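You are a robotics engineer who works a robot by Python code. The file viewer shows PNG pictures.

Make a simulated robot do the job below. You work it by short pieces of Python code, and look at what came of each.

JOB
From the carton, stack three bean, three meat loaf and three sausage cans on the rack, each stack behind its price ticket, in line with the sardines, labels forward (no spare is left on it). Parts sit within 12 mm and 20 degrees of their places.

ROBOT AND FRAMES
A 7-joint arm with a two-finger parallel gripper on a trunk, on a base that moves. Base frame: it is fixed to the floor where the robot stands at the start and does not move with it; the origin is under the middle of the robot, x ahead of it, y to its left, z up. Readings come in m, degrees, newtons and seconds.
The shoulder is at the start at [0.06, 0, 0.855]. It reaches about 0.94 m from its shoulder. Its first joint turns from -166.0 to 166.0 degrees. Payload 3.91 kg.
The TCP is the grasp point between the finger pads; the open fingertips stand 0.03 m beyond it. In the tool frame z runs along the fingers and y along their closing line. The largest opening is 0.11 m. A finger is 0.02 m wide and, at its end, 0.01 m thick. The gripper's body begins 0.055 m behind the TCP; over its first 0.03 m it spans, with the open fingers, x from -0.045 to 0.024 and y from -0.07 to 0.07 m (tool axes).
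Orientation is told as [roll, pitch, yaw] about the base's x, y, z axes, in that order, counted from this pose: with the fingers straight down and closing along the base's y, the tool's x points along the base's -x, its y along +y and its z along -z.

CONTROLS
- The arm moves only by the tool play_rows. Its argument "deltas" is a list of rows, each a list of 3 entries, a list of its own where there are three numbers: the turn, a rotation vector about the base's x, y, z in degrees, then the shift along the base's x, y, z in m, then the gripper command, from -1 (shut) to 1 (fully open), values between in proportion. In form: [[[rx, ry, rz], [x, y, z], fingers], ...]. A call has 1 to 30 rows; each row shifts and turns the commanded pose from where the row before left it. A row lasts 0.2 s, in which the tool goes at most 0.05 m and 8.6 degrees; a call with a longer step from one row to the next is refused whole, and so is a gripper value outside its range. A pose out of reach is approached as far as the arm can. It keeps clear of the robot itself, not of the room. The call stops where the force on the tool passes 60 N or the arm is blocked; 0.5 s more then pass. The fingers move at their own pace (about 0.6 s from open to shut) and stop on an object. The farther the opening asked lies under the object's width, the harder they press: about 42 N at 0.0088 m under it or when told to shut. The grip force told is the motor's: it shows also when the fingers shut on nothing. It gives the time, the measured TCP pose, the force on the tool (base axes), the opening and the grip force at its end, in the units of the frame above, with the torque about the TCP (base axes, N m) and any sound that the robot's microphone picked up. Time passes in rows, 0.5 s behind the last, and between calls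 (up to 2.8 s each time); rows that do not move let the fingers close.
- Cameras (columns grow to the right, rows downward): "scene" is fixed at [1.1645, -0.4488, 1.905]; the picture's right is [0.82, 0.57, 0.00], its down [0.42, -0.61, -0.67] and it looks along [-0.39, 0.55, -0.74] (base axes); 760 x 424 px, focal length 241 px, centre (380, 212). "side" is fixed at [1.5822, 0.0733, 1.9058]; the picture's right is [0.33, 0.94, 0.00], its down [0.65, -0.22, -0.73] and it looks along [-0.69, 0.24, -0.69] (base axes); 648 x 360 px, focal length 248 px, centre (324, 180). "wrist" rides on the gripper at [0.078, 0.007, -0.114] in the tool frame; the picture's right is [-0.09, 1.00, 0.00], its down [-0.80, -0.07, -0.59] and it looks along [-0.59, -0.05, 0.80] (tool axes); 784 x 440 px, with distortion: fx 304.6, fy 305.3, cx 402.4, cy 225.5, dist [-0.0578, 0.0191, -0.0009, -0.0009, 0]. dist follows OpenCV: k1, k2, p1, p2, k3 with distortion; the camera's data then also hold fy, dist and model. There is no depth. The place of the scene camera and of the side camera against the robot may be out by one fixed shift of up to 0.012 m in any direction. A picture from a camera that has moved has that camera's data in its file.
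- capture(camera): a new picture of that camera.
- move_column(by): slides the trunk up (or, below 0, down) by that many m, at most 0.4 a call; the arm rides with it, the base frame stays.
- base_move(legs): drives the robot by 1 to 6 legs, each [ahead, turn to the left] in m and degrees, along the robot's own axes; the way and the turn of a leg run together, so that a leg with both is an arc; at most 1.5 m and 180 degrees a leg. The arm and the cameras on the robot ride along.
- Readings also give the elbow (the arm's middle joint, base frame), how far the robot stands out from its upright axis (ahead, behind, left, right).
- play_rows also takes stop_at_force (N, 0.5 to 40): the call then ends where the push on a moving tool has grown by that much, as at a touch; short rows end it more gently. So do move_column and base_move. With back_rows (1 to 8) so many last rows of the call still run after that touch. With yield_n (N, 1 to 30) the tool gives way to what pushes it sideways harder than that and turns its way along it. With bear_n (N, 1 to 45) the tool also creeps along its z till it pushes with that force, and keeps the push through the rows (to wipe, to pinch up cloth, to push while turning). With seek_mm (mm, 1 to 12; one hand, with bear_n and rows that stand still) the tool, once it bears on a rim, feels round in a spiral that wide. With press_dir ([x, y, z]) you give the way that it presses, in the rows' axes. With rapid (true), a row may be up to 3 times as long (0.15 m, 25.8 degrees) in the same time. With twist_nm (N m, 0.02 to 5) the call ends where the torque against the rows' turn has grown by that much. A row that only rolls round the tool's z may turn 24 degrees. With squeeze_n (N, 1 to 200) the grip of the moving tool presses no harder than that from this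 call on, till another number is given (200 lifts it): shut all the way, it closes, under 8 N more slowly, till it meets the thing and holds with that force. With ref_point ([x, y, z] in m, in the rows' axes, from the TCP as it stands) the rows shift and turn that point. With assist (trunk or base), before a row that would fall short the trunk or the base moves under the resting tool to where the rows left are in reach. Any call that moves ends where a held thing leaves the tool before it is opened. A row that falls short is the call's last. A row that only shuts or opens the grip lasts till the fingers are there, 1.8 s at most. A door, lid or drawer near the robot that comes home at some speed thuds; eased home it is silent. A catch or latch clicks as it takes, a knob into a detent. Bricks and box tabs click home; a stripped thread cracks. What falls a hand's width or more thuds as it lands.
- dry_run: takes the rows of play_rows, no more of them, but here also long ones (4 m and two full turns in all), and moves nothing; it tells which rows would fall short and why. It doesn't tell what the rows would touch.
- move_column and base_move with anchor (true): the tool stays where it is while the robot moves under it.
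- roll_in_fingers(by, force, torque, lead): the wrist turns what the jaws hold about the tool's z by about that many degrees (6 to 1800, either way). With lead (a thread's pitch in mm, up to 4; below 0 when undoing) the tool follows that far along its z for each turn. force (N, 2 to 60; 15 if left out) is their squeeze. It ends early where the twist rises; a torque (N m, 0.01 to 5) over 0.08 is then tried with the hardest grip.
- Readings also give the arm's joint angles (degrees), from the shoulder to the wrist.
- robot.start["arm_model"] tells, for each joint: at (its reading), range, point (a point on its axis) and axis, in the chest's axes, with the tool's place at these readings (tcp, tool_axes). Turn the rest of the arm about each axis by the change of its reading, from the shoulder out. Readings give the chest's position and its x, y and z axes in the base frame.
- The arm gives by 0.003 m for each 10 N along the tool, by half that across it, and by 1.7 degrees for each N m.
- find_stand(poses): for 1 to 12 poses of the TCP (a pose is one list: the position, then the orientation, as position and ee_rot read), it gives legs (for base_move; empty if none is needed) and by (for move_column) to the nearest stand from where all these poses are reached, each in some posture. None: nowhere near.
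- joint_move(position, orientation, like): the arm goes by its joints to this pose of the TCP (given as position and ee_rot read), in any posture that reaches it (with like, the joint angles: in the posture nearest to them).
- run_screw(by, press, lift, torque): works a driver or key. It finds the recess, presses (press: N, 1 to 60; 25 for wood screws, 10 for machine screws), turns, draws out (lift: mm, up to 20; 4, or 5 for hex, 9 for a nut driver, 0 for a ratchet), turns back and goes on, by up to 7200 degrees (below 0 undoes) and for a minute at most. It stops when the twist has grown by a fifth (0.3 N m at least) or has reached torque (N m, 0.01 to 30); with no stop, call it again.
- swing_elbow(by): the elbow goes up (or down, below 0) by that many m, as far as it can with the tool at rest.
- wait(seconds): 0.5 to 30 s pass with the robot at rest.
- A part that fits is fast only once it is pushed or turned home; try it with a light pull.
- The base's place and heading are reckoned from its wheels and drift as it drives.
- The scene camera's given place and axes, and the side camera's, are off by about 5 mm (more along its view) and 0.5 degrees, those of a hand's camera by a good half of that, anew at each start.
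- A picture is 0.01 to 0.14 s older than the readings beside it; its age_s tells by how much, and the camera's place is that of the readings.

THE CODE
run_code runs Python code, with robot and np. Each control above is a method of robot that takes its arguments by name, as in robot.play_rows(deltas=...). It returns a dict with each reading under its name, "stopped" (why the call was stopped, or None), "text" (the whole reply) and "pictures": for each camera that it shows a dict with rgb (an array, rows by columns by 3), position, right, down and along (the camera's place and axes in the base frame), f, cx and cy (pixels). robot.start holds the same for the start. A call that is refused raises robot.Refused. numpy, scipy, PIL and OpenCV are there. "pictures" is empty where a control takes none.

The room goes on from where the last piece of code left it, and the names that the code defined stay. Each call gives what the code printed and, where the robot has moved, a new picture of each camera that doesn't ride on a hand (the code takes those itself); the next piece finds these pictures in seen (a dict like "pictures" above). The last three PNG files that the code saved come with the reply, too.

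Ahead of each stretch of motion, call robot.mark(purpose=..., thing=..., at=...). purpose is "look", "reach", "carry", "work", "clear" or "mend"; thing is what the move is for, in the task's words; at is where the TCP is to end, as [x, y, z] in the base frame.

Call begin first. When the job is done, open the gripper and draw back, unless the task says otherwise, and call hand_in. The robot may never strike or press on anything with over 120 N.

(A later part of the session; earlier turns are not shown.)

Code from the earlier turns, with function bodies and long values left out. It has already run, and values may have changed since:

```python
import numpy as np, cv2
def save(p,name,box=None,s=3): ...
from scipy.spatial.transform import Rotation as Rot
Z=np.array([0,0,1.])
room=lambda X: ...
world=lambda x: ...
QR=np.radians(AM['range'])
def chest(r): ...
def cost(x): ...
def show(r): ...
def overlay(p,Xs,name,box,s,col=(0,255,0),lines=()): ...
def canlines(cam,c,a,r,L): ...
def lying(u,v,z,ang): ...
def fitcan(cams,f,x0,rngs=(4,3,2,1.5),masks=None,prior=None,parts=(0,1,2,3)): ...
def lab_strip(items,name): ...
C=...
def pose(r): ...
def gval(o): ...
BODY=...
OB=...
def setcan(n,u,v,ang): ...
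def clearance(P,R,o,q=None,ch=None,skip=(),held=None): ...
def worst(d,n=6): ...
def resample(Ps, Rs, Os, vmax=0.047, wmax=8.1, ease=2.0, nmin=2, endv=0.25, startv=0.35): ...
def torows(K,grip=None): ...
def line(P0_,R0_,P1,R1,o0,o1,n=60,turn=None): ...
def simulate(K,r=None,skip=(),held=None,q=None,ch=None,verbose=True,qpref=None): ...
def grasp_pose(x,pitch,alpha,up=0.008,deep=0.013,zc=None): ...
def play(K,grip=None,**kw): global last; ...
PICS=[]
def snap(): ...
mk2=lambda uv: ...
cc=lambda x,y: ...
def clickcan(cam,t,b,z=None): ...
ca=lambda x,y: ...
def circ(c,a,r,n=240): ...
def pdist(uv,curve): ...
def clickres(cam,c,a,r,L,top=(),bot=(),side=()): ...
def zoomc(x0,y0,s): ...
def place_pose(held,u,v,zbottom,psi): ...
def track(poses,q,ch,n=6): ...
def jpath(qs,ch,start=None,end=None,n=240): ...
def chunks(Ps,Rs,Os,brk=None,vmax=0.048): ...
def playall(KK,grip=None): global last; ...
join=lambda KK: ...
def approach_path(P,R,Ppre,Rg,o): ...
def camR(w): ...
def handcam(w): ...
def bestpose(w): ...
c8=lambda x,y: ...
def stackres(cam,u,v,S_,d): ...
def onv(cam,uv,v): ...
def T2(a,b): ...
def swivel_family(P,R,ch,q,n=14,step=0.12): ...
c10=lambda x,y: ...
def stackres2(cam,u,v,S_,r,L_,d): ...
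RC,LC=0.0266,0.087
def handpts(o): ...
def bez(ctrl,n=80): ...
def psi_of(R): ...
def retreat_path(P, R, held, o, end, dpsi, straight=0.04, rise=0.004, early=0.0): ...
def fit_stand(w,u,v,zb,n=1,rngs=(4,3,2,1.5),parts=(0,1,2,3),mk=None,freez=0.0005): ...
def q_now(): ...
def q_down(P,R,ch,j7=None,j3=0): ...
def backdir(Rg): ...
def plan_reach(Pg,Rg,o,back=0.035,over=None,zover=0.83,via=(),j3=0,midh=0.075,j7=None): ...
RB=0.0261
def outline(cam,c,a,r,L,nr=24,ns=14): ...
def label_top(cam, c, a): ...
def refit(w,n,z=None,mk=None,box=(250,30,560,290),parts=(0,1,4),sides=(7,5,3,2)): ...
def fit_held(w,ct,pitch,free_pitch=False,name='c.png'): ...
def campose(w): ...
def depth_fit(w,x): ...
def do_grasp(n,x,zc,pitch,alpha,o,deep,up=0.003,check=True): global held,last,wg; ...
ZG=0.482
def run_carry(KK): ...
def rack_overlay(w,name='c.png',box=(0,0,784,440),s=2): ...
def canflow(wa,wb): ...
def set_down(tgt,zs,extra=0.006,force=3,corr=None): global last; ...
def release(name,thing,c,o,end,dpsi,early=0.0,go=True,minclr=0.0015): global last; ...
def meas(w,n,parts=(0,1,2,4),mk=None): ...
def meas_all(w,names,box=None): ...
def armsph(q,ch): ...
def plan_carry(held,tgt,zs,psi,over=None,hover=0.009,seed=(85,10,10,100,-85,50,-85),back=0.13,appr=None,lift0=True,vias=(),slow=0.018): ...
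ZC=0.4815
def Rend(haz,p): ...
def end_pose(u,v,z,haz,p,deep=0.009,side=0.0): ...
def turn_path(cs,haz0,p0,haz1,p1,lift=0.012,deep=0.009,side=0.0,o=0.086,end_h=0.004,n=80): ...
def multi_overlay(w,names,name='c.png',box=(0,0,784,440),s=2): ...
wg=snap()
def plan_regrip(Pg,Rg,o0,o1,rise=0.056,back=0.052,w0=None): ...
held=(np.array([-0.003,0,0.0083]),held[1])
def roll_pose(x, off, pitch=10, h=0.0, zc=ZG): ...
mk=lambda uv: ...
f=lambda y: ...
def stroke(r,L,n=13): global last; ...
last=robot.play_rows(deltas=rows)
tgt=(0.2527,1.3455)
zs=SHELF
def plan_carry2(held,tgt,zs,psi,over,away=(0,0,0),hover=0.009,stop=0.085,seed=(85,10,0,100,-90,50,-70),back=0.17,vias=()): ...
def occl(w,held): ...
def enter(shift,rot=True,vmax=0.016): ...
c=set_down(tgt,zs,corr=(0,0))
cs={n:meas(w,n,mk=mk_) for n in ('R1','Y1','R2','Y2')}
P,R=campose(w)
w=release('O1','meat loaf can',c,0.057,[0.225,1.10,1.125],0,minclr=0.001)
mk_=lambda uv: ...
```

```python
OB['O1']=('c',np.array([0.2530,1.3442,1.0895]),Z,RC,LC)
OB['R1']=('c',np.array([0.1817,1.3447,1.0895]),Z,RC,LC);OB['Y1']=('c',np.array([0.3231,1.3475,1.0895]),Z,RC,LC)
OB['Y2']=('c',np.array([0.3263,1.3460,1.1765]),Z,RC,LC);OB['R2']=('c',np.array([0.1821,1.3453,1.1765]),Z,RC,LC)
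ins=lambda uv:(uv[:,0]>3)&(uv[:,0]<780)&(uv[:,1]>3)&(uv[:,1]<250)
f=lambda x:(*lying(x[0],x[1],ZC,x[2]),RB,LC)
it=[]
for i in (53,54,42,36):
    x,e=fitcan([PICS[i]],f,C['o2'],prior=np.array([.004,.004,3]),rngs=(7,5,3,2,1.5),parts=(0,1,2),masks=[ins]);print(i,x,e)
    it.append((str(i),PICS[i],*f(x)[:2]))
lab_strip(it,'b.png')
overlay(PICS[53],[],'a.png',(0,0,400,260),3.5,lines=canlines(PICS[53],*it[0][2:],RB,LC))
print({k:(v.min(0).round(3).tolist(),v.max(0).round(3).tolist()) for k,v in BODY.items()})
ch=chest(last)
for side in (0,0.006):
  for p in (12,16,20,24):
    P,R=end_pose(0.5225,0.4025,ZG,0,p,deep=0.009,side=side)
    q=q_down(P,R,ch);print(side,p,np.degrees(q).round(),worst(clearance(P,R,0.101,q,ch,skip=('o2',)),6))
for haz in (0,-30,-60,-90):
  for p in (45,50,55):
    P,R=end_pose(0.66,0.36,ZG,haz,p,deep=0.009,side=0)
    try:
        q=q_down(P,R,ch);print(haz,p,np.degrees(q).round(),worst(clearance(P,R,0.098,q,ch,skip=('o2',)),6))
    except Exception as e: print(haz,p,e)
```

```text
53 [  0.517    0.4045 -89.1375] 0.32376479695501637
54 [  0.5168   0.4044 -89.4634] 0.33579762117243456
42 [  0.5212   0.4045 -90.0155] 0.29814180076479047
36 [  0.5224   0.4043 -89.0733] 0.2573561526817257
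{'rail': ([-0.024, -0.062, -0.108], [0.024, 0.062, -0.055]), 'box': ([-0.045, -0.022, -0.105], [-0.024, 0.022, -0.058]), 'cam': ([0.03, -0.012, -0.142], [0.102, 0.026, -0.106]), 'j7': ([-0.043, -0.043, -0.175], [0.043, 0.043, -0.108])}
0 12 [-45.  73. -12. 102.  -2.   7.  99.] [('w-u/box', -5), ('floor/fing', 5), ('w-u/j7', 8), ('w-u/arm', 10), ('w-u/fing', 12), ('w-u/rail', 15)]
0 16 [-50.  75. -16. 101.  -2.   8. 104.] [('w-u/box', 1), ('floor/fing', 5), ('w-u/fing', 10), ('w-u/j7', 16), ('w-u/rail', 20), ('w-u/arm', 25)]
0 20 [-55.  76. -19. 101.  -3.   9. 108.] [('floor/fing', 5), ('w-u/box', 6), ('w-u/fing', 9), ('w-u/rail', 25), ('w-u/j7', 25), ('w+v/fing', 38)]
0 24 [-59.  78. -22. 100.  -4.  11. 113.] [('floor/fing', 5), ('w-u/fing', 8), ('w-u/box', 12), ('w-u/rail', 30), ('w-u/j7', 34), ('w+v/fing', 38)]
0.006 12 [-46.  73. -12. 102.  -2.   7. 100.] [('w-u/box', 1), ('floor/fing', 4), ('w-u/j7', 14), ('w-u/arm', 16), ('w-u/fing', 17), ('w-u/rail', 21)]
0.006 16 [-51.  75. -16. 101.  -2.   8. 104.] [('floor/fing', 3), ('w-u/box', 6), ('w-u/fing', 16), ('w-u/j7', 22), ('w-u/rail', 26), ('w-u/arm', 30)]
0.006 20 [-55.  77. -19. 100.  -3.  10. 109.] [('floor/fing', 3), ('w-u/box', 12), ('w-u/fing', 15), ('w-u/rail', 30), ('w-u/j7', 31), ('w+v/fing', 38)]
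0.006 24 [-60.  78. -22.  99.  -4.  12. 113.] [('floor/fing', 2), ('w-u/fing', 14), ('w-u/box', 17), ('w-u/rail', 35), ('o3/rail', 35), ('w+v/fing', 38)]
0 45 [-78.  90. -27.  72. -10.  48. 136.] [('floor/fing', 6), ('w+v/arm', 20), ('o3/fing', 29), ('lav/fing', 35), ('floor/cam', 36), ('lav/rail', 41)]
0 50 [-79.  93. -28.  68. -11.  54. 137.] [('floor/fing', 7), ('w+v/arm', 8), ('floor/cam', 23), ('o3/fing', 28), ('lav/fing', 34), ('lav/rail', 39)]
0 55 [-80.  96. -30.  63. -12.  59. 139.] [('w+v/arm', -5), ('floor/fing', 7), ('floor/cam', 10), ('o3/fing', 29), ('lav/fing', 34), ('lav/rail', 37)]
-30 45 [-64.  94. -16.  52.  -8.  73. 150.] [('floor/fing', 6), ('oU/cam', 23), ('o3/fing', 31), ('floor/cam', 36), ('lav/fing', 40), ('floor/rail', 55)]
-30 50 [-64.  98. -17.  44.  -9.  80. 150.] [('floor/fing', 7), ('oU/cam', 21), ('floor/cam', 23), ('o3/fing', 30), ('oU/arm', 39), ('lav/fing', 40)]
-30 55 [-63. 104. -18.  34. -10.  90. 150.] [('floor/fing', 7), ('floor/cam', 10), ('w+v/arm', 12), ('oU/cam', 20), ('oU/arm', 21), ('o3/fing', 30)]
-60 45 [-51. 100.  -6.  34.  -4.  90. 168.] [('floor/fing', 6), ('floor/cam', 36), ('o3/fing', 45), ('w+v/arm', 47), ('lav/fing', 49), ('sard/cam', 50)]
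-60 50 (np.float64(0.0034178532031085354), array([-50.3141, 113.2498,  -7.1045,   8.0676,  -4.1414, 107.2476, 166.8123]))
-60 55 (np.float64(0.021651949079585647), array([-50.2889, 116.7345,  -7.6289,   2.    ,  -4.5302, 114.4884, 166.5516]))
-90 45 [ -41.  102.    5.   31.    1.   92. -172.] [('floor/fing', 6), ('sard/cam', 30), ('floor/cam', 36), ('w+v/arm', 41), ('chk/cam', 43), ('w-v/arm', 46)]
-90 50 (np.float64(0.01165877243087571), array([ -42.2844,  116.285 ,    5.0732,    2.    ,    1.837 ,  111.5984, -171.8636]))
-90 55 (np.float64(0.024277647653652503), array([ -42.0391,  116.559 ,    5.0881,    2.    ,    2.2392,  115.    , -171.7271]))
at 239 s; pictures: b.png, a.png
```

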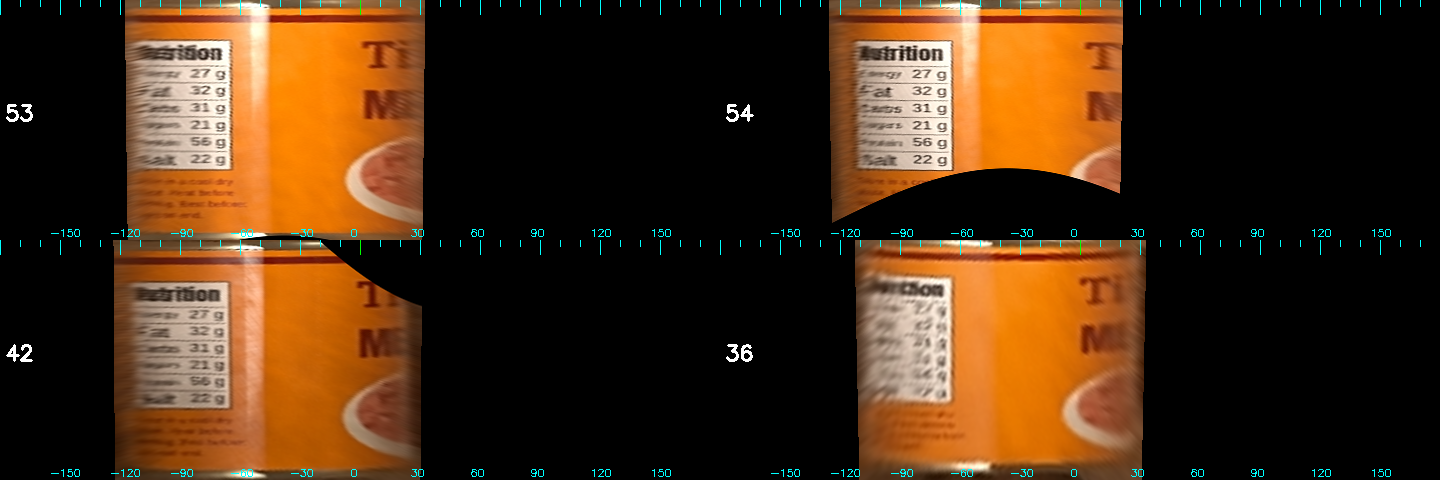

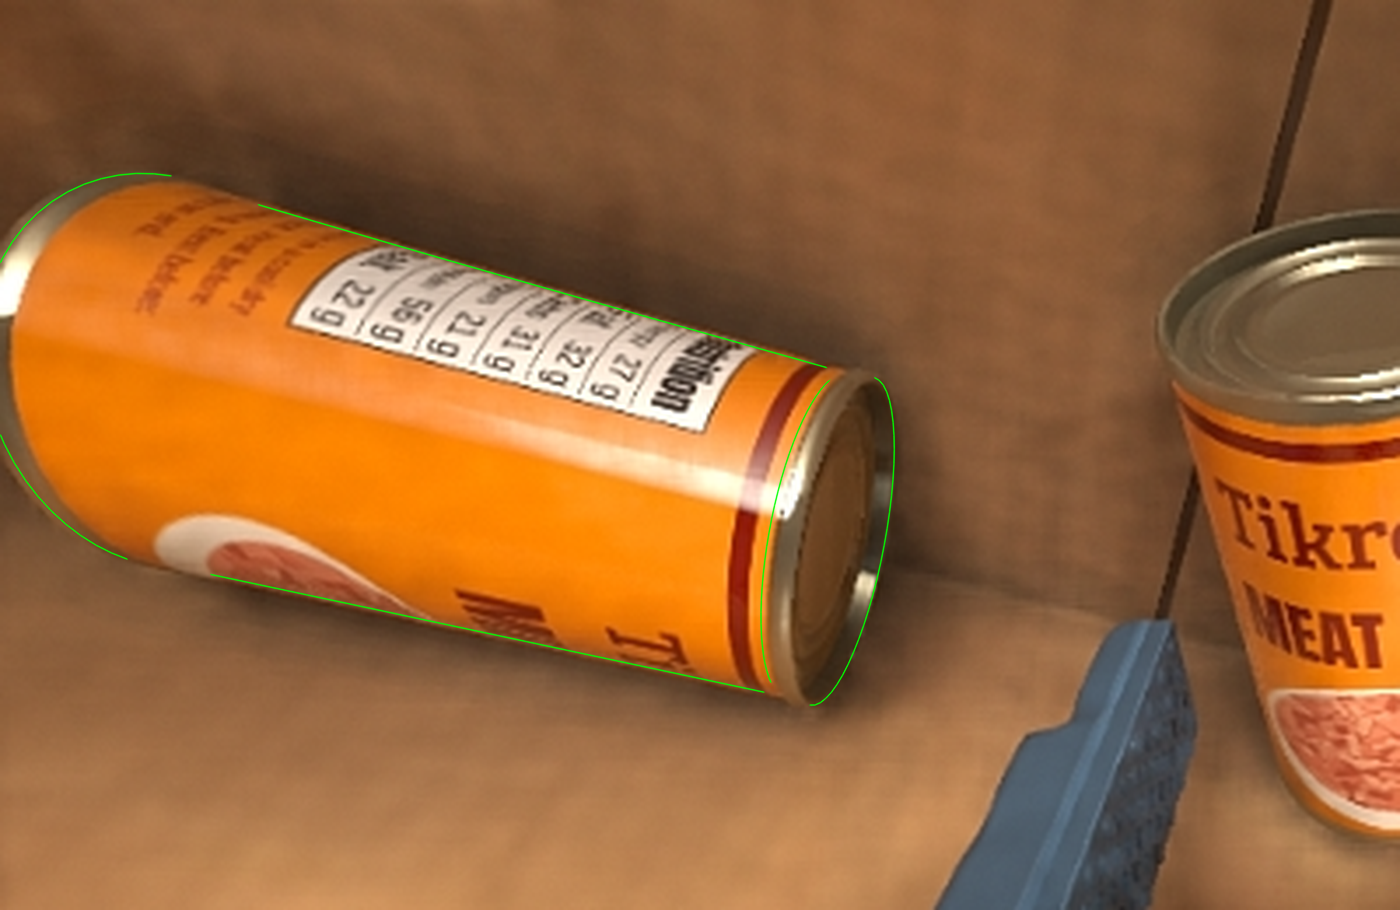

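```python
print(np.degrees(QR).round())
C['o2']=np.array([0.5205,0.4043,-89.3]);setcan('o2',*C['o2'])
OB['w-u']=('b',(0.4,0.11,0.45),(0.4945,0.515,0.735))
Pg,Rg=end_pose(0.5205,0.4043,ZG,0.7,23,deep=0.008,side=0.002)
for j3 in (10,25):
    KK,Q=plan_reach(Pg,Rg,0.102,back=0.055,over=[0.58,0.36,0.83],j3=j3)
    print(Q[::4].round())
ch=chest(last)
qg=track([(Pg,Rg)],np.radians(Q[-1]),ch)[0]
for h,p1,dst in ((60,25,(0.64,0.28)),(75,25,(0.64,0.28)),(90,25,(0.64,0.27))):
    cs_=[np.array([0.5205,0.4043,ZG]),np.array([0.60,0.39,ZG]),np.array([*dst,ZG])]
    Ps,Rs,Os=turn_path(cs_,0.7,23,h,p1,deep=0.008,side=0.002)
    K=resample(Ps,Rs,Os,vmax=0.03);Q2=simulate(K,q=qg,skip=('o2',),held=(np.array([-0.002,0,0.008]),np.array([0,1.,0])))
    Pr,Rr,r=roll_pose([*dst,h-90],0.012,pitch=12)
    q3=track([(Ps[-1]+Z*0.06,Rs[-1]),(Pr+Z*0.01,Rr)],np.radians(Q2[-1]),ch,n=12);print(h,np.degrees(q3).round(),room(r),worst(clearance(Pr,Rr,0.018,q3[-1],ch,skip=('o2',)),5))
```

```text
[[-164.  164.]
 [ -84.  118.]
 [-147.  147.]
 [   2.  147.]
 [-164.  164.]
 [-115.  115.]
 [-172.  172.]]
[25, 9]
rows 34 ik err 0.0 q end [-29.  67.  12. 106. -80.  35. 167.] max step [4. 5. 4. 3. 6. 5. 9.] 
   clear [('w-u/fing', 8), ('o2/fing', 9), ('w-u/box', 10), ('w-u/rail', 28), ('w-u/j7', 32), ('w+v/fing', 34), ('w+v/rail', 37), ('w+v/arm', 39)]
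rows 3 ik err 0.0 q end [-31.  75.  10. 100. -84.  33. 171.] max step [1. 4. 1. 3. 2. 1. 2.] 
   clear [('floor/fing', 3), ('o2/fing', 7), ('w-u/fing', 10), ('w-u/box', 12), ('w-u/rail', 30), ('w-u/j7', 34), ('w+v/fing', 35), ('o2/rail', 37)]
[[ 56.  -2.  -7. 125. -82.  77. -59.]
 [ 49.  -1.   0. 120. -73.  78. -38.]
 [ 39.   2.  10. 114. -61.  80.  -7.]
 [ 26.   6.  21. 108. -49.  82.  27.]
 [ 13.  12.  30. 103. -42.  82.  61.]
 [ -3.  20.  36. 101. -39.  78.  96.]
 [-18.  33.  35. 103. -45.  65. 129.]
 [-23.  44.  27. 110. -58.  51. 146.]
 [-28.  63.  14. 109. -78.  36. 165.]]
[25, 9]
rows 34 ik err 0.0 q end [-29.  67.  12. 106. -81.  35. 167.] max step [4. 5. 4. 3. 6. 5. 9.] 
   clear [('w-u/fing', 8), ('o2/fing', 9), ('w-u/box', 10), ('w-u/rail', 28), ('w-u/j7', 32), ('w+v/fing', 34), ('w+v/rail', 37), ('w+v/arm', 39)]
rows 3 ik err 0.0 q end [-30.  75.  10. 100. -84.  33. 171.] max step [1. 4. 1. 3. 2. 1. 2.] 
   clear [('floor/fing', 3), ('o2/fing', 7), ('w-u/fing', 10), ('w-u/box', 12), ('w-u/rail', 30), ('w-u/j7', 34), ('w+v/fing', 35), ('o2/rail', 37)]
[[ 56.  -2.  -7. 125. -82.  77. -59.]
 [ 49.  -1.   0. 120. -73.  78. -38.]
 [ 38.   2.  11. 114. -61.  80.  -7.]
 [ 26.   6.  22. 108. -49.  82.  27.]
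 [ 12.  12.  31. 103. -42.  82.  62.]
 [ -4.  20.  37. 101. -39.  78.  98.]
 [-19.  33.  35. 104. -46.  65. 131.]
 [-23.  44.  26. 110. -59.  50. 147.]
 [-28.  63.  14. 109. -78.  36. 165.]]
rows 10 ik err 0.0 q end [ -42.   77.    8.   88. -104.   24.  139.] max step [3. 1. 1. 4. 4. 3. 7.] 
   clear [('w-u/can', -1), ('floor/can', 1), ('floor/fing', 3), ('w-u/fing', 10), ('w-u/box', 12), ('w-u/rail', 30), ('w+v/arm', 30), ('o3/can', 31)]
60 [[-42.  69.   8.  95. -98.  24. 134.]
 [-32.  78.  22.  70. -43.  50. 156.]] [0.5   0.866 0.   ] [('floor/fing', 54), ('w-v/cam', 66), ('w-v/rail', 76), ('w-v/arm', 79), ('sard/fing', 91)]
rows 12 ik err 0.0 q end [ -42.   76.    5.   91. -126.   18.  147.] max step [2. 1. 1. 3. 5. 3. 4.] 
   clear [('w-u/can', -1), ('floor/can', 1), ('floor/fing', 3), ('w-u/fing', 10), ('w-u/box', 12), ('w+v/arm', 23), ('w-u/rail', 30), ('w+v/rail', 32)]
75 [[ -44.   67.    3.   98. -122.   15.  145.]
 [ -37.   76.   13.   72.  -36.   44.  141.]] [0.2588 0.9659 0.    ] [('floor/fing', 54), ('w-v/rail', 79), ('w-v/arm', 88), ('sard/fing', 89), ('w-v/cam', 92)]
rows 14 ik err 0.0 q end [ -37.   76.    7.   91. -145.   15.  148.] max step [2. 1. 1. 3. 6. 3. 3.] 
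   clear [('w-u/can', -1), ('floor/can', 1), ('floor/fing', 3), ('w-u/fing', 10), ('w-u/box', 12), ('w+v/arm', 18), ('w+v/cam', 22), ('w-u/rail', 30)]
Traceback (most recent call last):
  File "code108", line 15, in <module>
    q3=track([(Ps[-1]+Z*0.06,Rs[-1]),(Pr+Z*0.01,Rr)],np.radians(Q2[-1]),ch,n=12);print(h,np.degrees(q3).round(),room(r),worst(clearance(Pr,Rr,0.018,q3[-1],ch,skip=('o2',)),5))
  File "code24", line 21, in track
    assert e<2e-3,e
           ^^^^^^
AssertionError: 0.3857808996008694
at 239 s; pictures: none, as the robot has not moved
```

```python
for p in (-36,-40):
    Pg,Rg=end_pose(0.5205,0.4043,ZG,180.7,p,deep=0.009,side=-0.001)
    KK,Q=plan_reach(Pg,Rg,0.102,back=0.055,over=[0.59,0.35,0.83],j3=20)
    print(Q[::4].round())
    qg=track([(Pg,Rg)],np.radians(Q[-1]),ch)[0]
    dst=(0.605,0.36)
    cs_=[np.array([0.5205,0.4043,ZG]),np.array([0.56,0.375,ZG]),np.array([*dst,ZG])]
    Ps,Rs,Os=turn_path(cs_,180.7,p,180.7,p,deep=0.009,side=-0.001)
    K=resample(Ps,Rs,Os,vmax=0.03);Q2=simulate(K,q=qg,skip=('o2',),held=(np.array([0.001,0,0.009]),np.array([0,1.,0])))
    Pr,Rr,r=roll_pose([*dst,-89.3],0.012,pitch=12)
    q3=track([(Ps[-1]+Z*0.06,Rs[-1]),(Pr+Z*0.01,Rr)],np.radians(Q2[-1]),ch,n=12);print(np.degrees(q3).round(),room(r),worst(clearance(Pr,Rr,0.018,q3[-1],ch,skip=('o2',)),5))
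print([room(k[0]).round(3).tolist() for k in join(KK)[::3]])
```

```text
[25, 9]
rows 34 ik err 0.0 q end [-25.  74.  24. 103. -89.  59.  -7.] max step [4. 5. 3. 3. 5. 4. 5.] 
   clear [('w-u/fing', 4), ('w-u/cam', 10), ('o2/fing', 10), ('w+v/fing', 34), ('w+v/rail', 37), ('w+v/arm', 38), ('w-u/rail', 42), ('w+v/j7', 56)]
rows 3 ik err 0.0 q end [-26.  81.  22.  97. -92.  57.  -6.] max step [1. 4. 1. 3. 1. 1. 1.] 
   clear [('floor/fing', 4), ('w-u/fing', 6), ('o2/fing', 7), ('w-u/cam', 12), ('o3/rail', 28), ('o3/box', 32), ('w+v/fing', 35), ('w+v/rail', 38)]
[[ 56.  -2.  -7. 125. -82.  77. -59.]
 [ 47.   1.   2. 118. -72.  79. -62.]
 [ 35.   6.  14. 110. -61.  84. -64.]
 [ 23.  11.  25. 103. -53.  88. -63.]
 [  9.  18.  35.  98. -49.  91. -58.]
 [ -7.  28.  42.  96. -51.  89. -50.]
 [-20.  41.  42.  99. -59.  80. -37.]
 [-22.  51.  36. 107. -71.  69. -24.]
 [-23.  69.  25. 106. -88.  59.  -8.]]
rows 6 ik err 0.0 q end [-33.  85.  27.  83. -83.  64. -13.] max step [2. 1. 2. 4. 3. 2. 2.] 
   clear [('w-u/can', -1), ('floor/can', 1), ('floor/fing', 4), ('w-u/fing', 6), ('w-u/cam', 12), ('o3/rail', 28), ('o3/fing', 29), ('o3/box', 32)]
[[ -31.   77.   29.   90.  -81.   66.  -14.]
 [  -4.   83.   48.   90.  -69.   56. -134.]] [0.9999 0.0122 0.    ] [('w-u/rail', 36), ('w-u/arm', 38), ('floor/fing', 54), ('w-u/j7', 56), ('w-u/cam', 74)]
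[25, 9]
rows 34 ik err 0.0 q end [-26.  75.  24. 102. -90.  63.  -6.] max step [4. 5. 3. 3. 4. 4. 5.] 
   clear [('w-u/fing', 4), ('o2/fing', 10), ('w-u/cam', 20), ('w+v/fing', 34), ('w+v/rail', 37), ('w+v/arm', 38), ('w-u/rail', 47), ('w+v/j7', 56)]
rows 3 ik err 0.0 q end [-27.  83.  22.  95. -92.  62.  -5.] max step [1. 4. 1. 3. 1. 1. 0.] 
   clear [('floor/fing', 5), ('w-u/fing', 6), ('o2/fing', 7), ('w-u/cam', 22), ('o3/rail', 23), ('o3/box', 29), ('w+v/fing', 35), ('w+v/rail', 38)]
[[ 56.  -2.  -7. 125. -82.  77. -59.]
 [ 47.   1.   2. 118. -72.  80. -62.]
 [ 35.   6.  14. 110. -62.  84. -64.]
 [ 22.  12.  25. 103. -55.  89. -62.]
 [  8.  19.  35.  98. -52.  92. -57.]
 [ -8.  29.  42.  95. -53.  92. -48.]
 [-21.  42.  42.  99. -62.  84. -35.]
 [-23.  53.  36. 106. -73.  73. -22.]
 [-25.  71.  25. 105. -88.  64.  -7.]]
rows 6 ik err 0.0 q end [-35.  87.  28.  81. -84.  68. -13.] max step [2. 1. 2. 4. 2. 2. 2.] 
   clear [('w-u/can', -1), ('floor/can', 1), ('floor/fing', 5), ('w-u/fing', 6), ('w-u/cam', 22), ('o3/rail', 23), ('o3/fing', 28), ('o3/box', 29)]
[[ -33.   79.   30.   89.  -82.   70.  -13.]
 [  -4.   83.   48.   90.  -69.   56. -133.]] [0.9999 0.0122 0.    ] [('w-u/rail', 36), ('w-u/arm', 38), ('floor/fing', 54), ('w-u/j7', 56), ('w-u/cam', 74)]
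[[0.227, 1.092, 1.133], [0.175, 1.007, 1.127], [0.14, 0.873, 1.118], [0.149, 0.733, 1.107], [0.2, 0.604, 1.092], [0.284, 0.495, 1.069], [0.392, 0.413, 1.034], [0.508, 0.362, 0.974], [0.585, 0.347, 0.871], [0.584, 0.358, 0.786], [0.537, 0.397, 0.657], [0.527, 0.404, 0.551]]
at 239 s; pictures: none, as the robot has not moved
```

```python
p=-39
Pg,Rg=end_pose(0.5205,0.4043,ZG,180.7,p,deep=0.009,side=-0.001)
Ppre=Pg+world([0.022,0,0.052])
KK,Q=plan_reach(Ppre-Z*0.01,Rg,0.102,back=0.01,over=[0.60,0.35,0.83],j3=20)
simulate(resample(*line(Ppre,Rg,Pg,Rg,0.102,0.102),vmax=0.01),q=np.radians(Q[-1]))
robot.mark(purpose='reach',thing='meat loaf can',at=Pg.tolist())
playall(KK)
w=snap()
x,e=fitcan([w],f,C['o2'],prior=np.array([.004,.004,3]),rngs=(7,5,3,2,1.5),parts=(0,1,2),masks=[occl(w,(np.array([0,0,-1.]),np.array([1.,0,0])))]);print(x,e)
overlay(w,[],'a.png',(0,0,784,440),2,lines=canlines(w,*f(x)[:2],RB,LC));lab_strip([('o2',w,*f(x)[:2])],'b.png')
print(room(campose(w)[0]))
```

```text
[25, 9]
rows 34 ik err 0.0 q end [-28.  76.  25. 101. -88.  63.  -6.] max step [4. 5. 3. 3. 4. 4. 5.] 
   clear [('o2/fing', 11), ('w-u/fing', 26), ('w+v/fing', 34), ('w+v/rail', 37), ('w+v/arm', 38), ('w-u/cam', 40), ('o3/fing', 54), ('w+v/j7', 56)]
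rows 2 ik err 0.0 q end [-28.  77.  24.  99. -88.  63.  -6.] max step [0. 1. 0. 1. 0. 0. 0.] 
   clear [('o2/fing', 7), ('w-u/fing', 28), ('w+v/fing', 35), ('w+v/rail', 38), ('w+v/arm', 38), ('w-u/cam', 42), ('floor/fing', 47), ('o3/fing', 47)]
rows 8 ik err 0.0 q end [-27.  82.  22.  95. -91.  60.  -5.] max step [0. 1. 1. 1. 1. 0. 0.] 
   clear [('floor/fing', 5), ('w-u/fing', 6), ('o2/fing', 7), ('w-u/cam', 20), ('o3/rail', 25), ('o3/box', 30), ('w+v/fing', 35), ('w+v/rail', 38)]
t 247.1 stopped None room pos [0.5478 0.4053 0.5375] rot [-0.3, 38.8, -27.2] F [-0.2, 0.5, 0.2] open 0.1016 0.1
  q [-27.3, 76.0, 24.8, 100.9, -88.6, 62.9, -5.2] elbow [0.5345 0.4713 1.0147] base [0.9496, 0.5164, -151.6] chest [0.5963 0.8992 0.9554]
  > joints allow a turn about the tool's z of: [180.0, -160.0]
  err mm [-1.1  0.9 -2.9] deg 0.32
pic 60
[  0.524    0.4053 -89.2259] 0.25935957485527095
[0.5464 0.4046 0.5389]
at 247 s; pictures: scene, side, a.png, b.png
```

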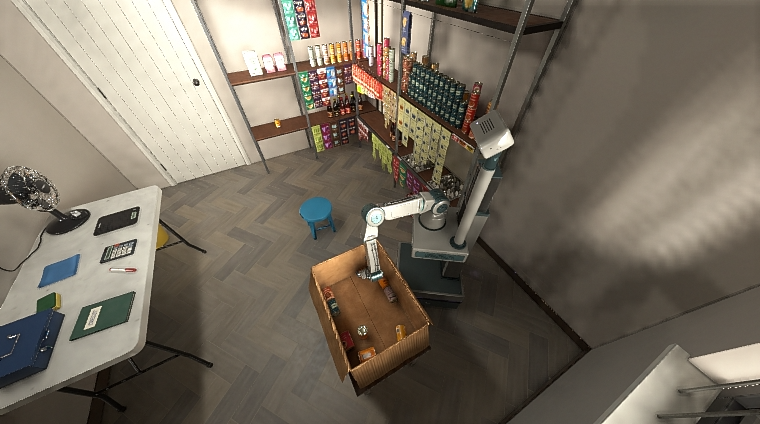

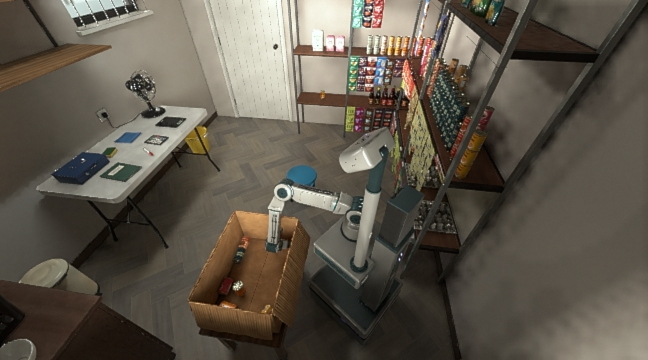

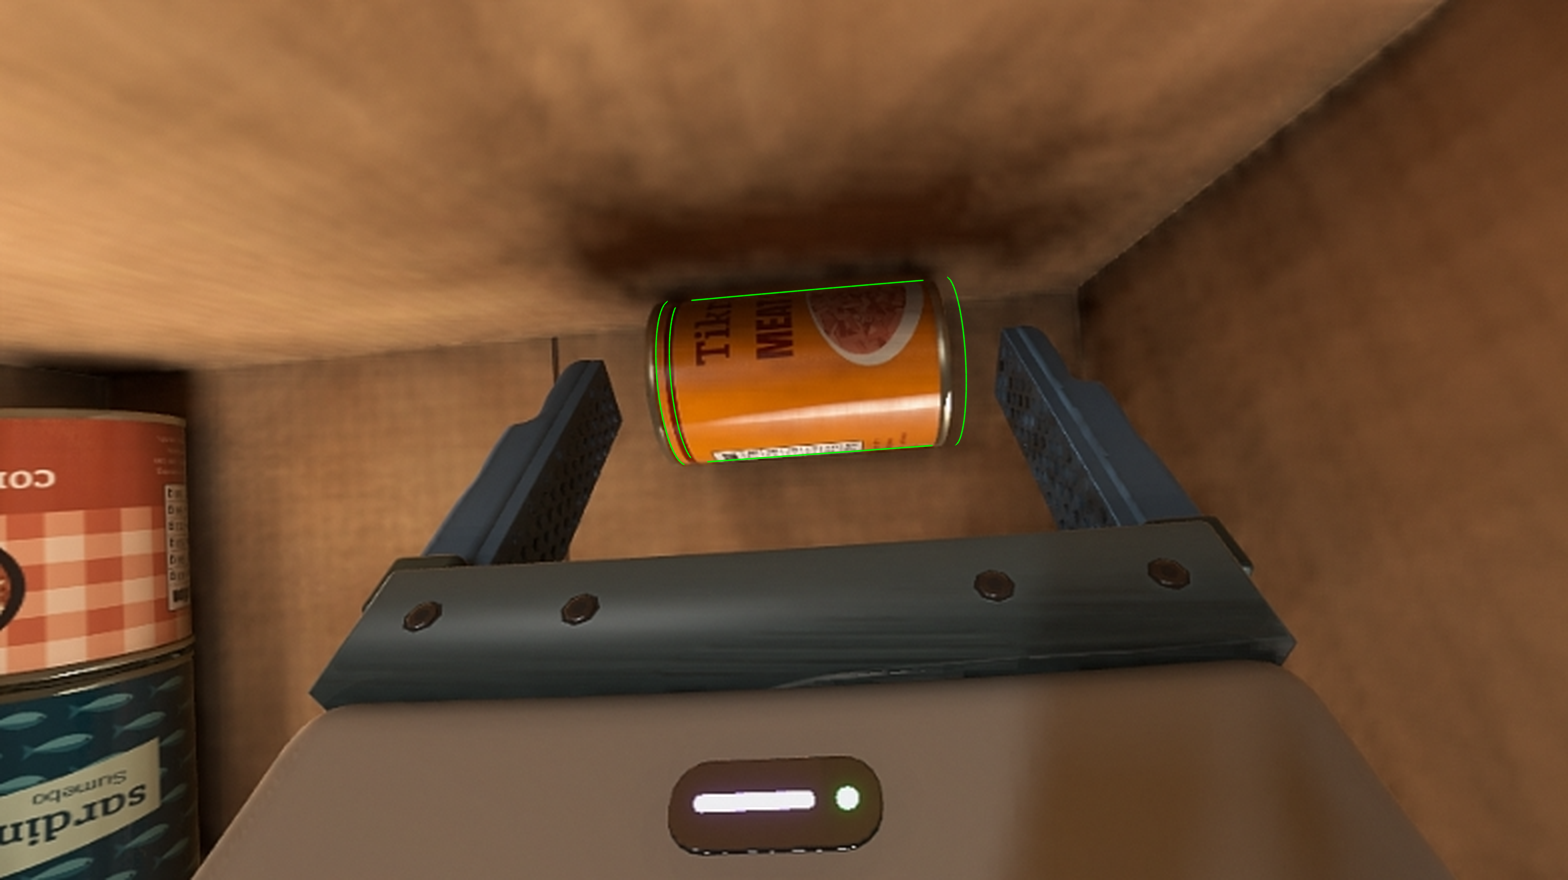

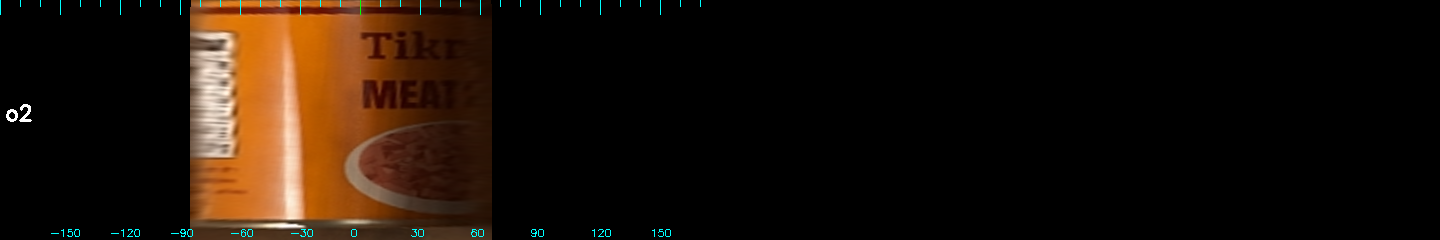

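```python
C['o2']=np.array([0.5232,0.4026,-89.3]);setcan('o2',*C['o2'])
Pg,Rg=end_pose(0.5232,0.4026,ZG,180.7,p,deep=0.009,side=-0.001)
P,R=campose(w);K=resample(*line(P,R,Pg,Rg,0.102,0.102),vmax=0.018);simulate(K)
last=robot.play_rows(deltas=torows(K));show(last)
assert not last['stopped'] and np.linalg.norm(last['ft_force'])<5
last=robot.play_rows(deltas=[[[0,0,0],[0,0,0],-1]]);show(last)
wg=snap();save(wg,'a.png',None,2);print(room(campose(wg)[0]),room(Pg))
```

```text
rows 6 ik err 0.0 q end [-27.  83.  22.  95. -91.  61.  -5.] max step [0. 2. 1. 2. 1. 1. 0.] 
   clear [('floor/fing', 5), ('o2/fing', 6), ('w-u/fing', 8), ('w-u/cam', 22), ('o3/rail', 23), ('o3/box', 31), ('w+v/fing', 35), ('o3/fing', 37)]
t 248.7 stopped None room pos [0.5304 0.4024 0.4895] rot [-0.3, 38.8, -27.3] F [-0.4, -1.0, -0.5] open 0.1016 0.1
  q [-26.9, 82.7, 22.7, 95.0, -92.0, 61.1, -5.1] elbow [0.5308 0.47   0.9699] base [0.9496, 0.5164, -151.6] chest [0.5963 0.8992 0.9554]
  > joints allow a turn about the tool's z of: [180.0, -160.0]
t 249.7 stopped None room pos [0.5307 0.4026 0.4893] rot [-0.1, 38.9, -27.2] F [0.7, 0.7, -0.4] open 0.086 42.1
  q [-27.0, 82.8, 22.7, 94.8, -91.6, 61.2, -5.5] elbow [0.5332 0.4666 0.9699] base [0.9496, 0.5164, -151.6] chest [0.5963 0.8992 0.9554]
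  > mean force: [0.12, 0.73, 0.53]
  > joints allow a turn about the tool's z of: [180.0, -160.0]
pic 61
[0.529  0.4018 0.4892] [0.5296 0.4027 0.4884]
at 250 s; pictures: scene, side, a.png
```

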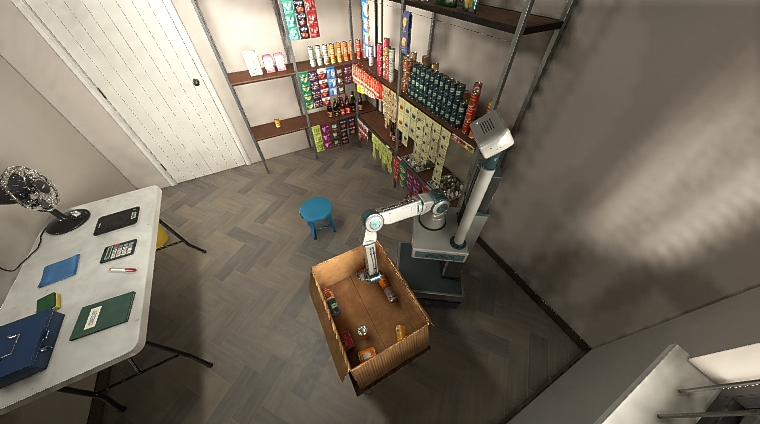

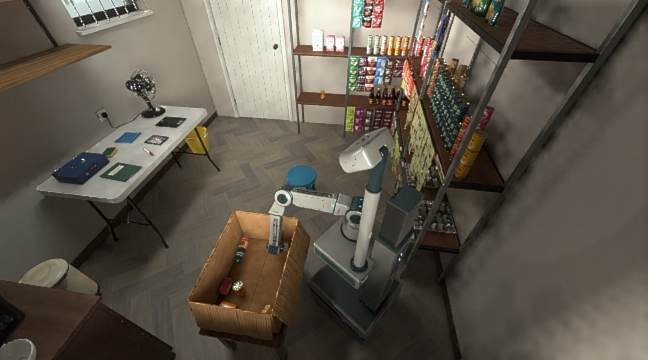

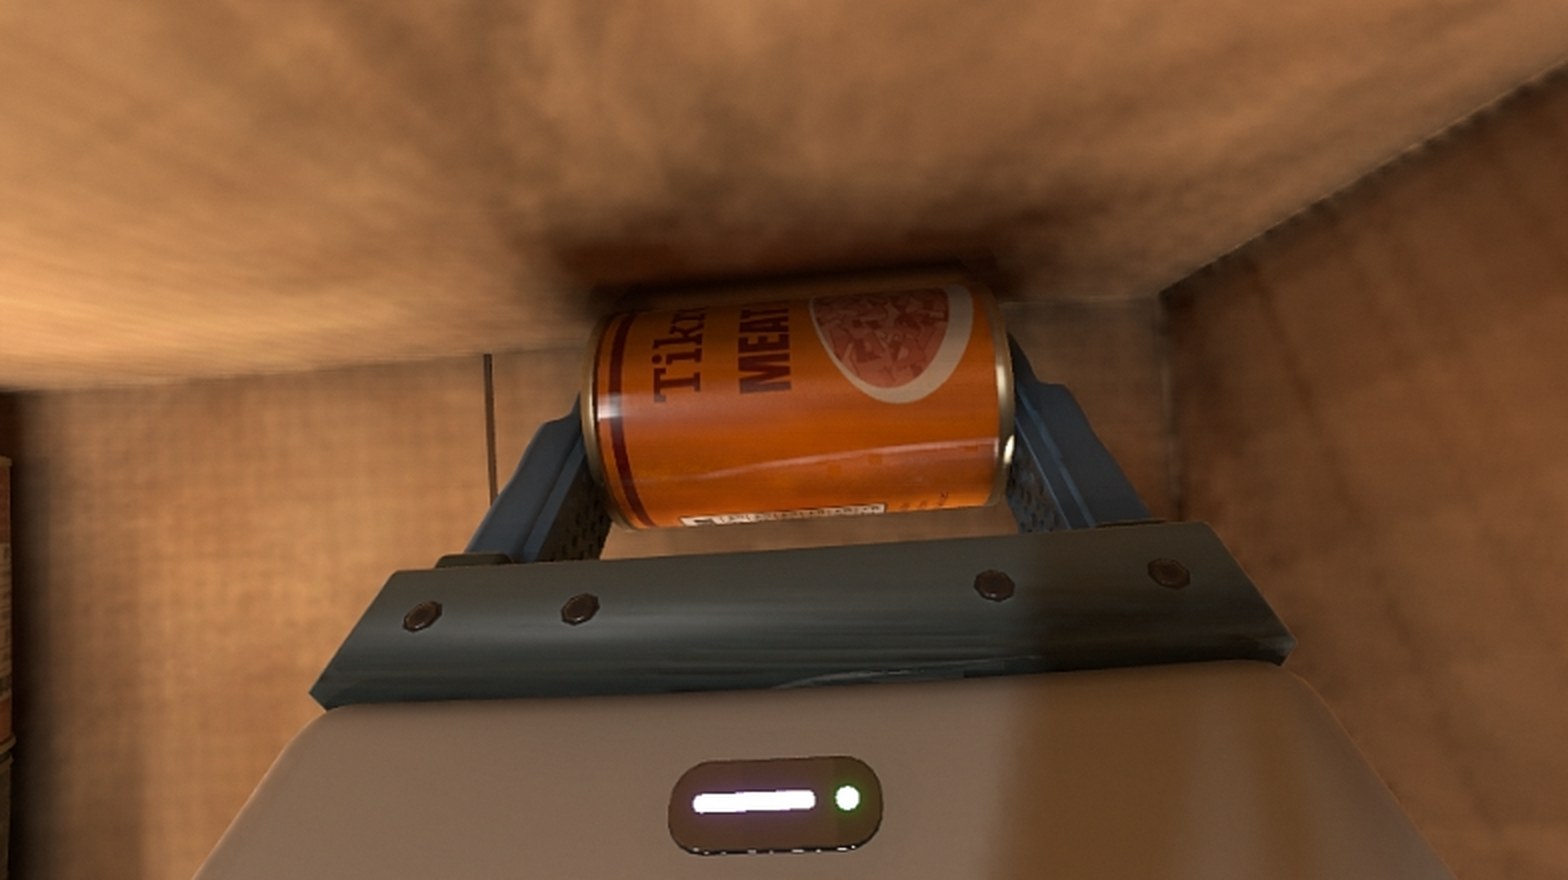

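```python
P,R=pose(last);del OB['o2']
dst=np.array([0.605,0.36]);D=world([dst[0]-0.5232,dst[1]-0.4026,0])
t=np.linspace(0,1,60);B=bez([np.zeros(3),world([0.035,-0.01,0]),D],60)
Ps=P+B+np.outer(np.interp(t,[0,0.15,0.8,1],[0,0.011,0.011,0.004]),Z)
K=resample(Ps,[R]*60,np.full(60,0.086),vmax=0.022);simulate(K,held=(np.array([0.001,0,0.009]),np.array([0,1.,0])))
robot.mark(purpose='work',thing='meat loaf can',at=(P+D).tolist())
play(K,-1);assert not last['stopped'] and last['opening']>0.084
last=robot.play_rows(deltas=[[[0,0,0],[0,0,-0.003],-1]]*3,stop_at_force=3);show(last)
w=snap();save(w,'a.png',None,2);print(room(campose(w)[0]))
```

```text
rows 7 ik err 0.0 q end [-34.  86.  28.  82. -84.  68. -13.] max step [2. 1. 1. 4. 2. 1. 2.] 
   clear [('floor/can', 1), ('w-u/can', 3), ('floor/fing', 5), ('w-u/fing', 10), ('o3/fing', 21), ('o3/rail', 22), ('w-u/cam', 23), ('o3/can', 29)]
t 251.6 stopped None room pos [0.614  0.359  0.4917] rot [0.2, 39.0, -27.0] F [-0.7, 0.0, -2.0] open 0.086 42.2
  q [-34.0, 86.2, 28.1, 81.6, -83.6, 67.8, -13.1] elbow [0.5811 0.4669 0.9445] base [0.9496, 0.5164, -151.6] chest [0.5966 0.8992 0.9535]
  > joints allow a turn about the tool's z of: [190.0, -160.0]
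  err mm [ 1.5 -1.  -1.6] deg 0.25
t 252.7 stopped stopped in row 3: the force on the tool changed by as much as was asked; the commanded pose now lies on the row's line, as far along as the tool got room pos [0.6126 0.3586 0.4897] rot [0.2, 39.0, -27.0] F [-0.2, 1.3, -1.0] open 0.086 42.5
  q [-34.2, 86.6, 27.8, 81.2, -83.6, 67.5, -13.2] elbow [0.5788 0.4701 0.9414] base [0.9496, 0.5164, -151.6] chest [0.5967 0.8992 0.9534]
  > joints allow a turn about the tool's z of: [190.0, -160.0]
  > stopped in row 3: the force on the tool changed by as much as was asked; the commanded pose now lies on the row's line, as far along as the tool got
pic 62
[0.612  0.3575 0.4896]
at 253 s; pictures: scene, side, a.png
```

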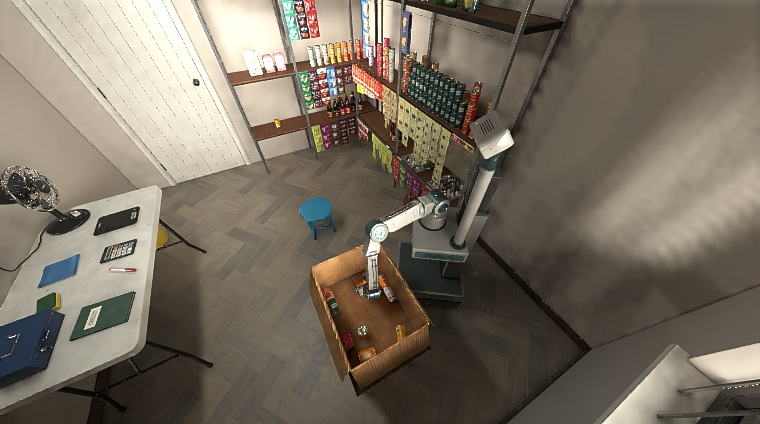

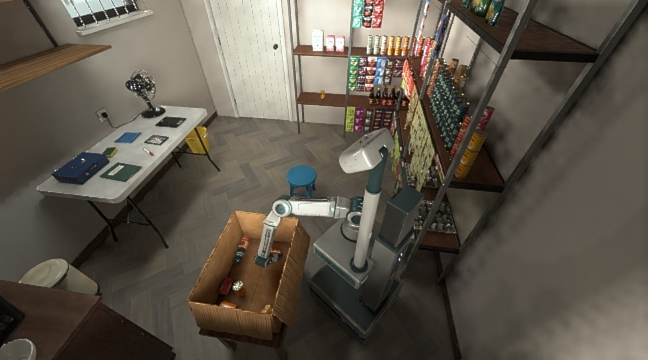

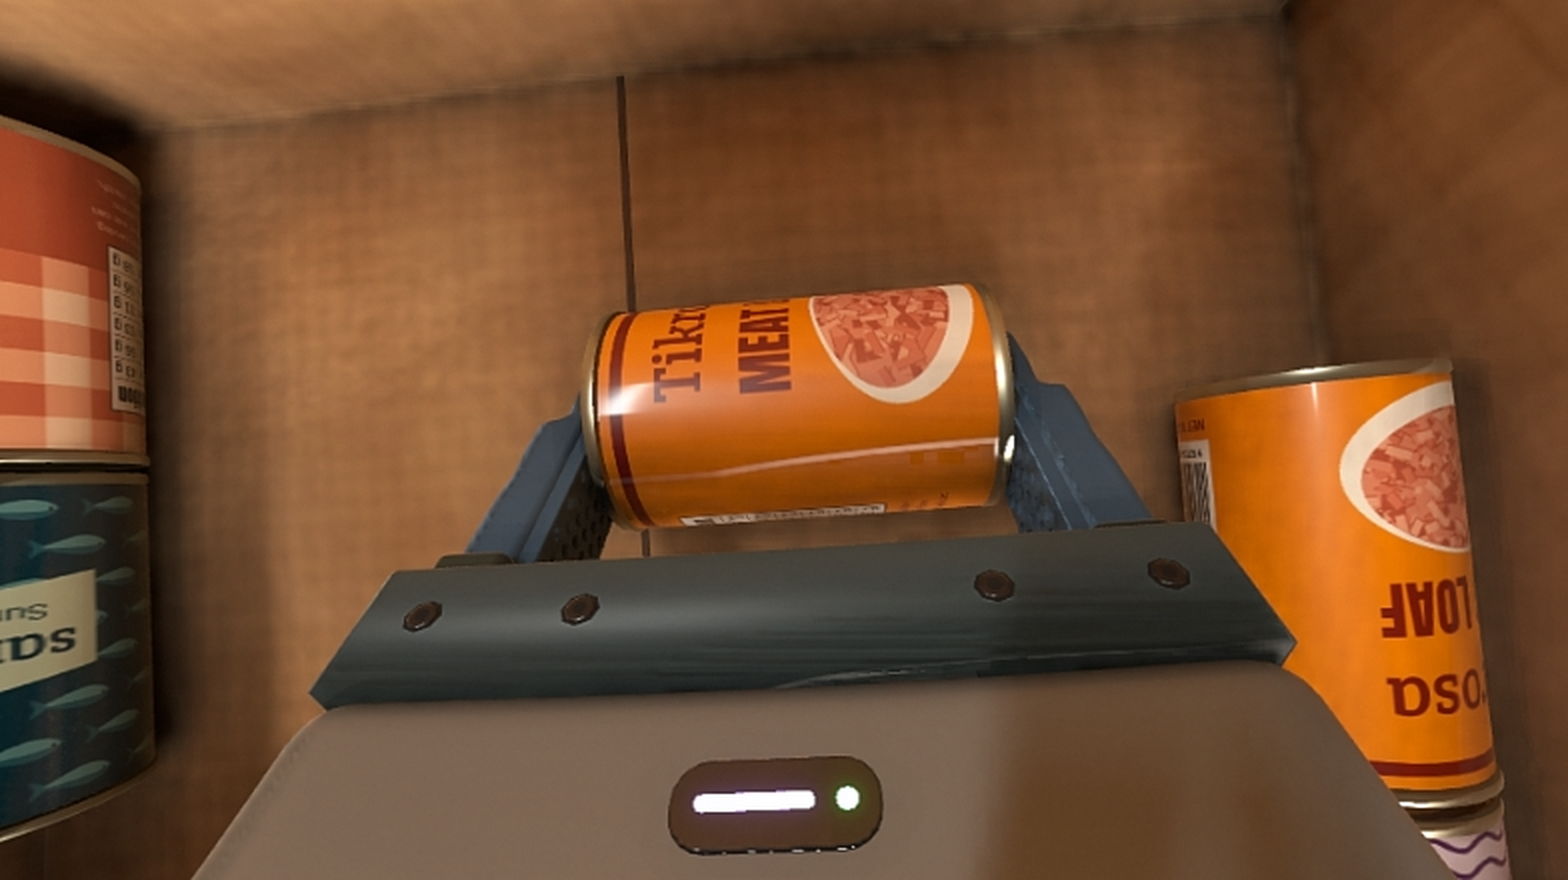

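```python
C['o2']=np.array([0.606,0.3585,-89.2]);setcan('o2',*C['o2'])
Pg,Rg,r=roll_pose(C['o2'],0.0125,pitch=13)
K=plan_regrip(Pg,Rg,0.098,0.018,rise=0.059,back=0.012)
m=min(min(clearance(*k).values()) for k in K);print(m,len(K));assert m>0.003
robot.mark(purpose='reach',thing='meat loaf can',at=Pg.tolist())
last=robot.play_rows(deltas=[[[0,0,0],[0,0,0],gval(0.098)]]);show(last);assert last['opening']>0.096
play(K)
w=snap();x=refit(w,'o2',z=ZC,mk=mk);print(room(campose(w)[0]))
```

```text
rows 17 ik err 0.0 q end [  -4.   83.   49.   89.  -68.   58. -135.] max step [ 2.  3.  2.  4.  3.  3. 11.] 
   clear [('o2/fing', 5), ('floor/fing', 6), ('o3/fing', 30), ('w-u/rail', 37), ('w-u/arm', 38), ('o2/rail', 39), ('o3/rail', 41), ('o2/box', 46)]
rows 2 ik err 0.0 q end [  -5.   85.   49.   88.  -69.   58. -135.] max step [0. 1. 0. 1. 0. 0. 0.] 
   clear [('o2/fing', 1), ('w-u/arm', 31), ('w-u/rail', 37), ('floor/fing', 54), ('w-u/j7', 56), ('w-u/cam', 74), ('w-u/fing', 76), ('w-u/box', 77)]
0.00489513482500107 18
t 253.3 stopped None room pos [0.6128 0.3601 0.4882] rot [0.2, 39.0, -27.0] F [-0.2, 0.5, 0.0] open 0.098 0.0
  q [-34.2, 86.6, 27.8, 81.3, -83.6, 67.5, -13.1] elbow [0.5824 0.4667 0.94  ] base [0.9496, 0.5164, -151.6] chest [0.5967 0.8993 0.9535]
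  > mean force: [-0.08, 0.16, -0.52]
  > joints allow a turn about the tool's z of: [190.0, -160.0]
t 257.4 stopped None room pos [0.5939 0.3623 0.5505] rot [-0.1, -13.3, 63.0] F [0.1, -0.7, -0.3] open 0.019 0.0
  q [-4.4, 83.0, 48.5, 89.5, -67.7, 57.6, -134.7] elbow [0.3975 0.5066 0.973 ] base [0.9496, 0.5164, -151.6] chest [0.5961 0.8993 0.952 ]
  > joints allow a turn about the tool's z of: [360.0, -40.0]
  err mm [ 0.4  1.9 -0.9] deg 0.32
pic 63
o2 was [  0.606    0.3585 -89.2   ] now [  0.6049   0.3592 -89.3116] 0.25
[0.5939 0.3613 0.5483]
at 257 s; pictures: scene, side, c.png
```

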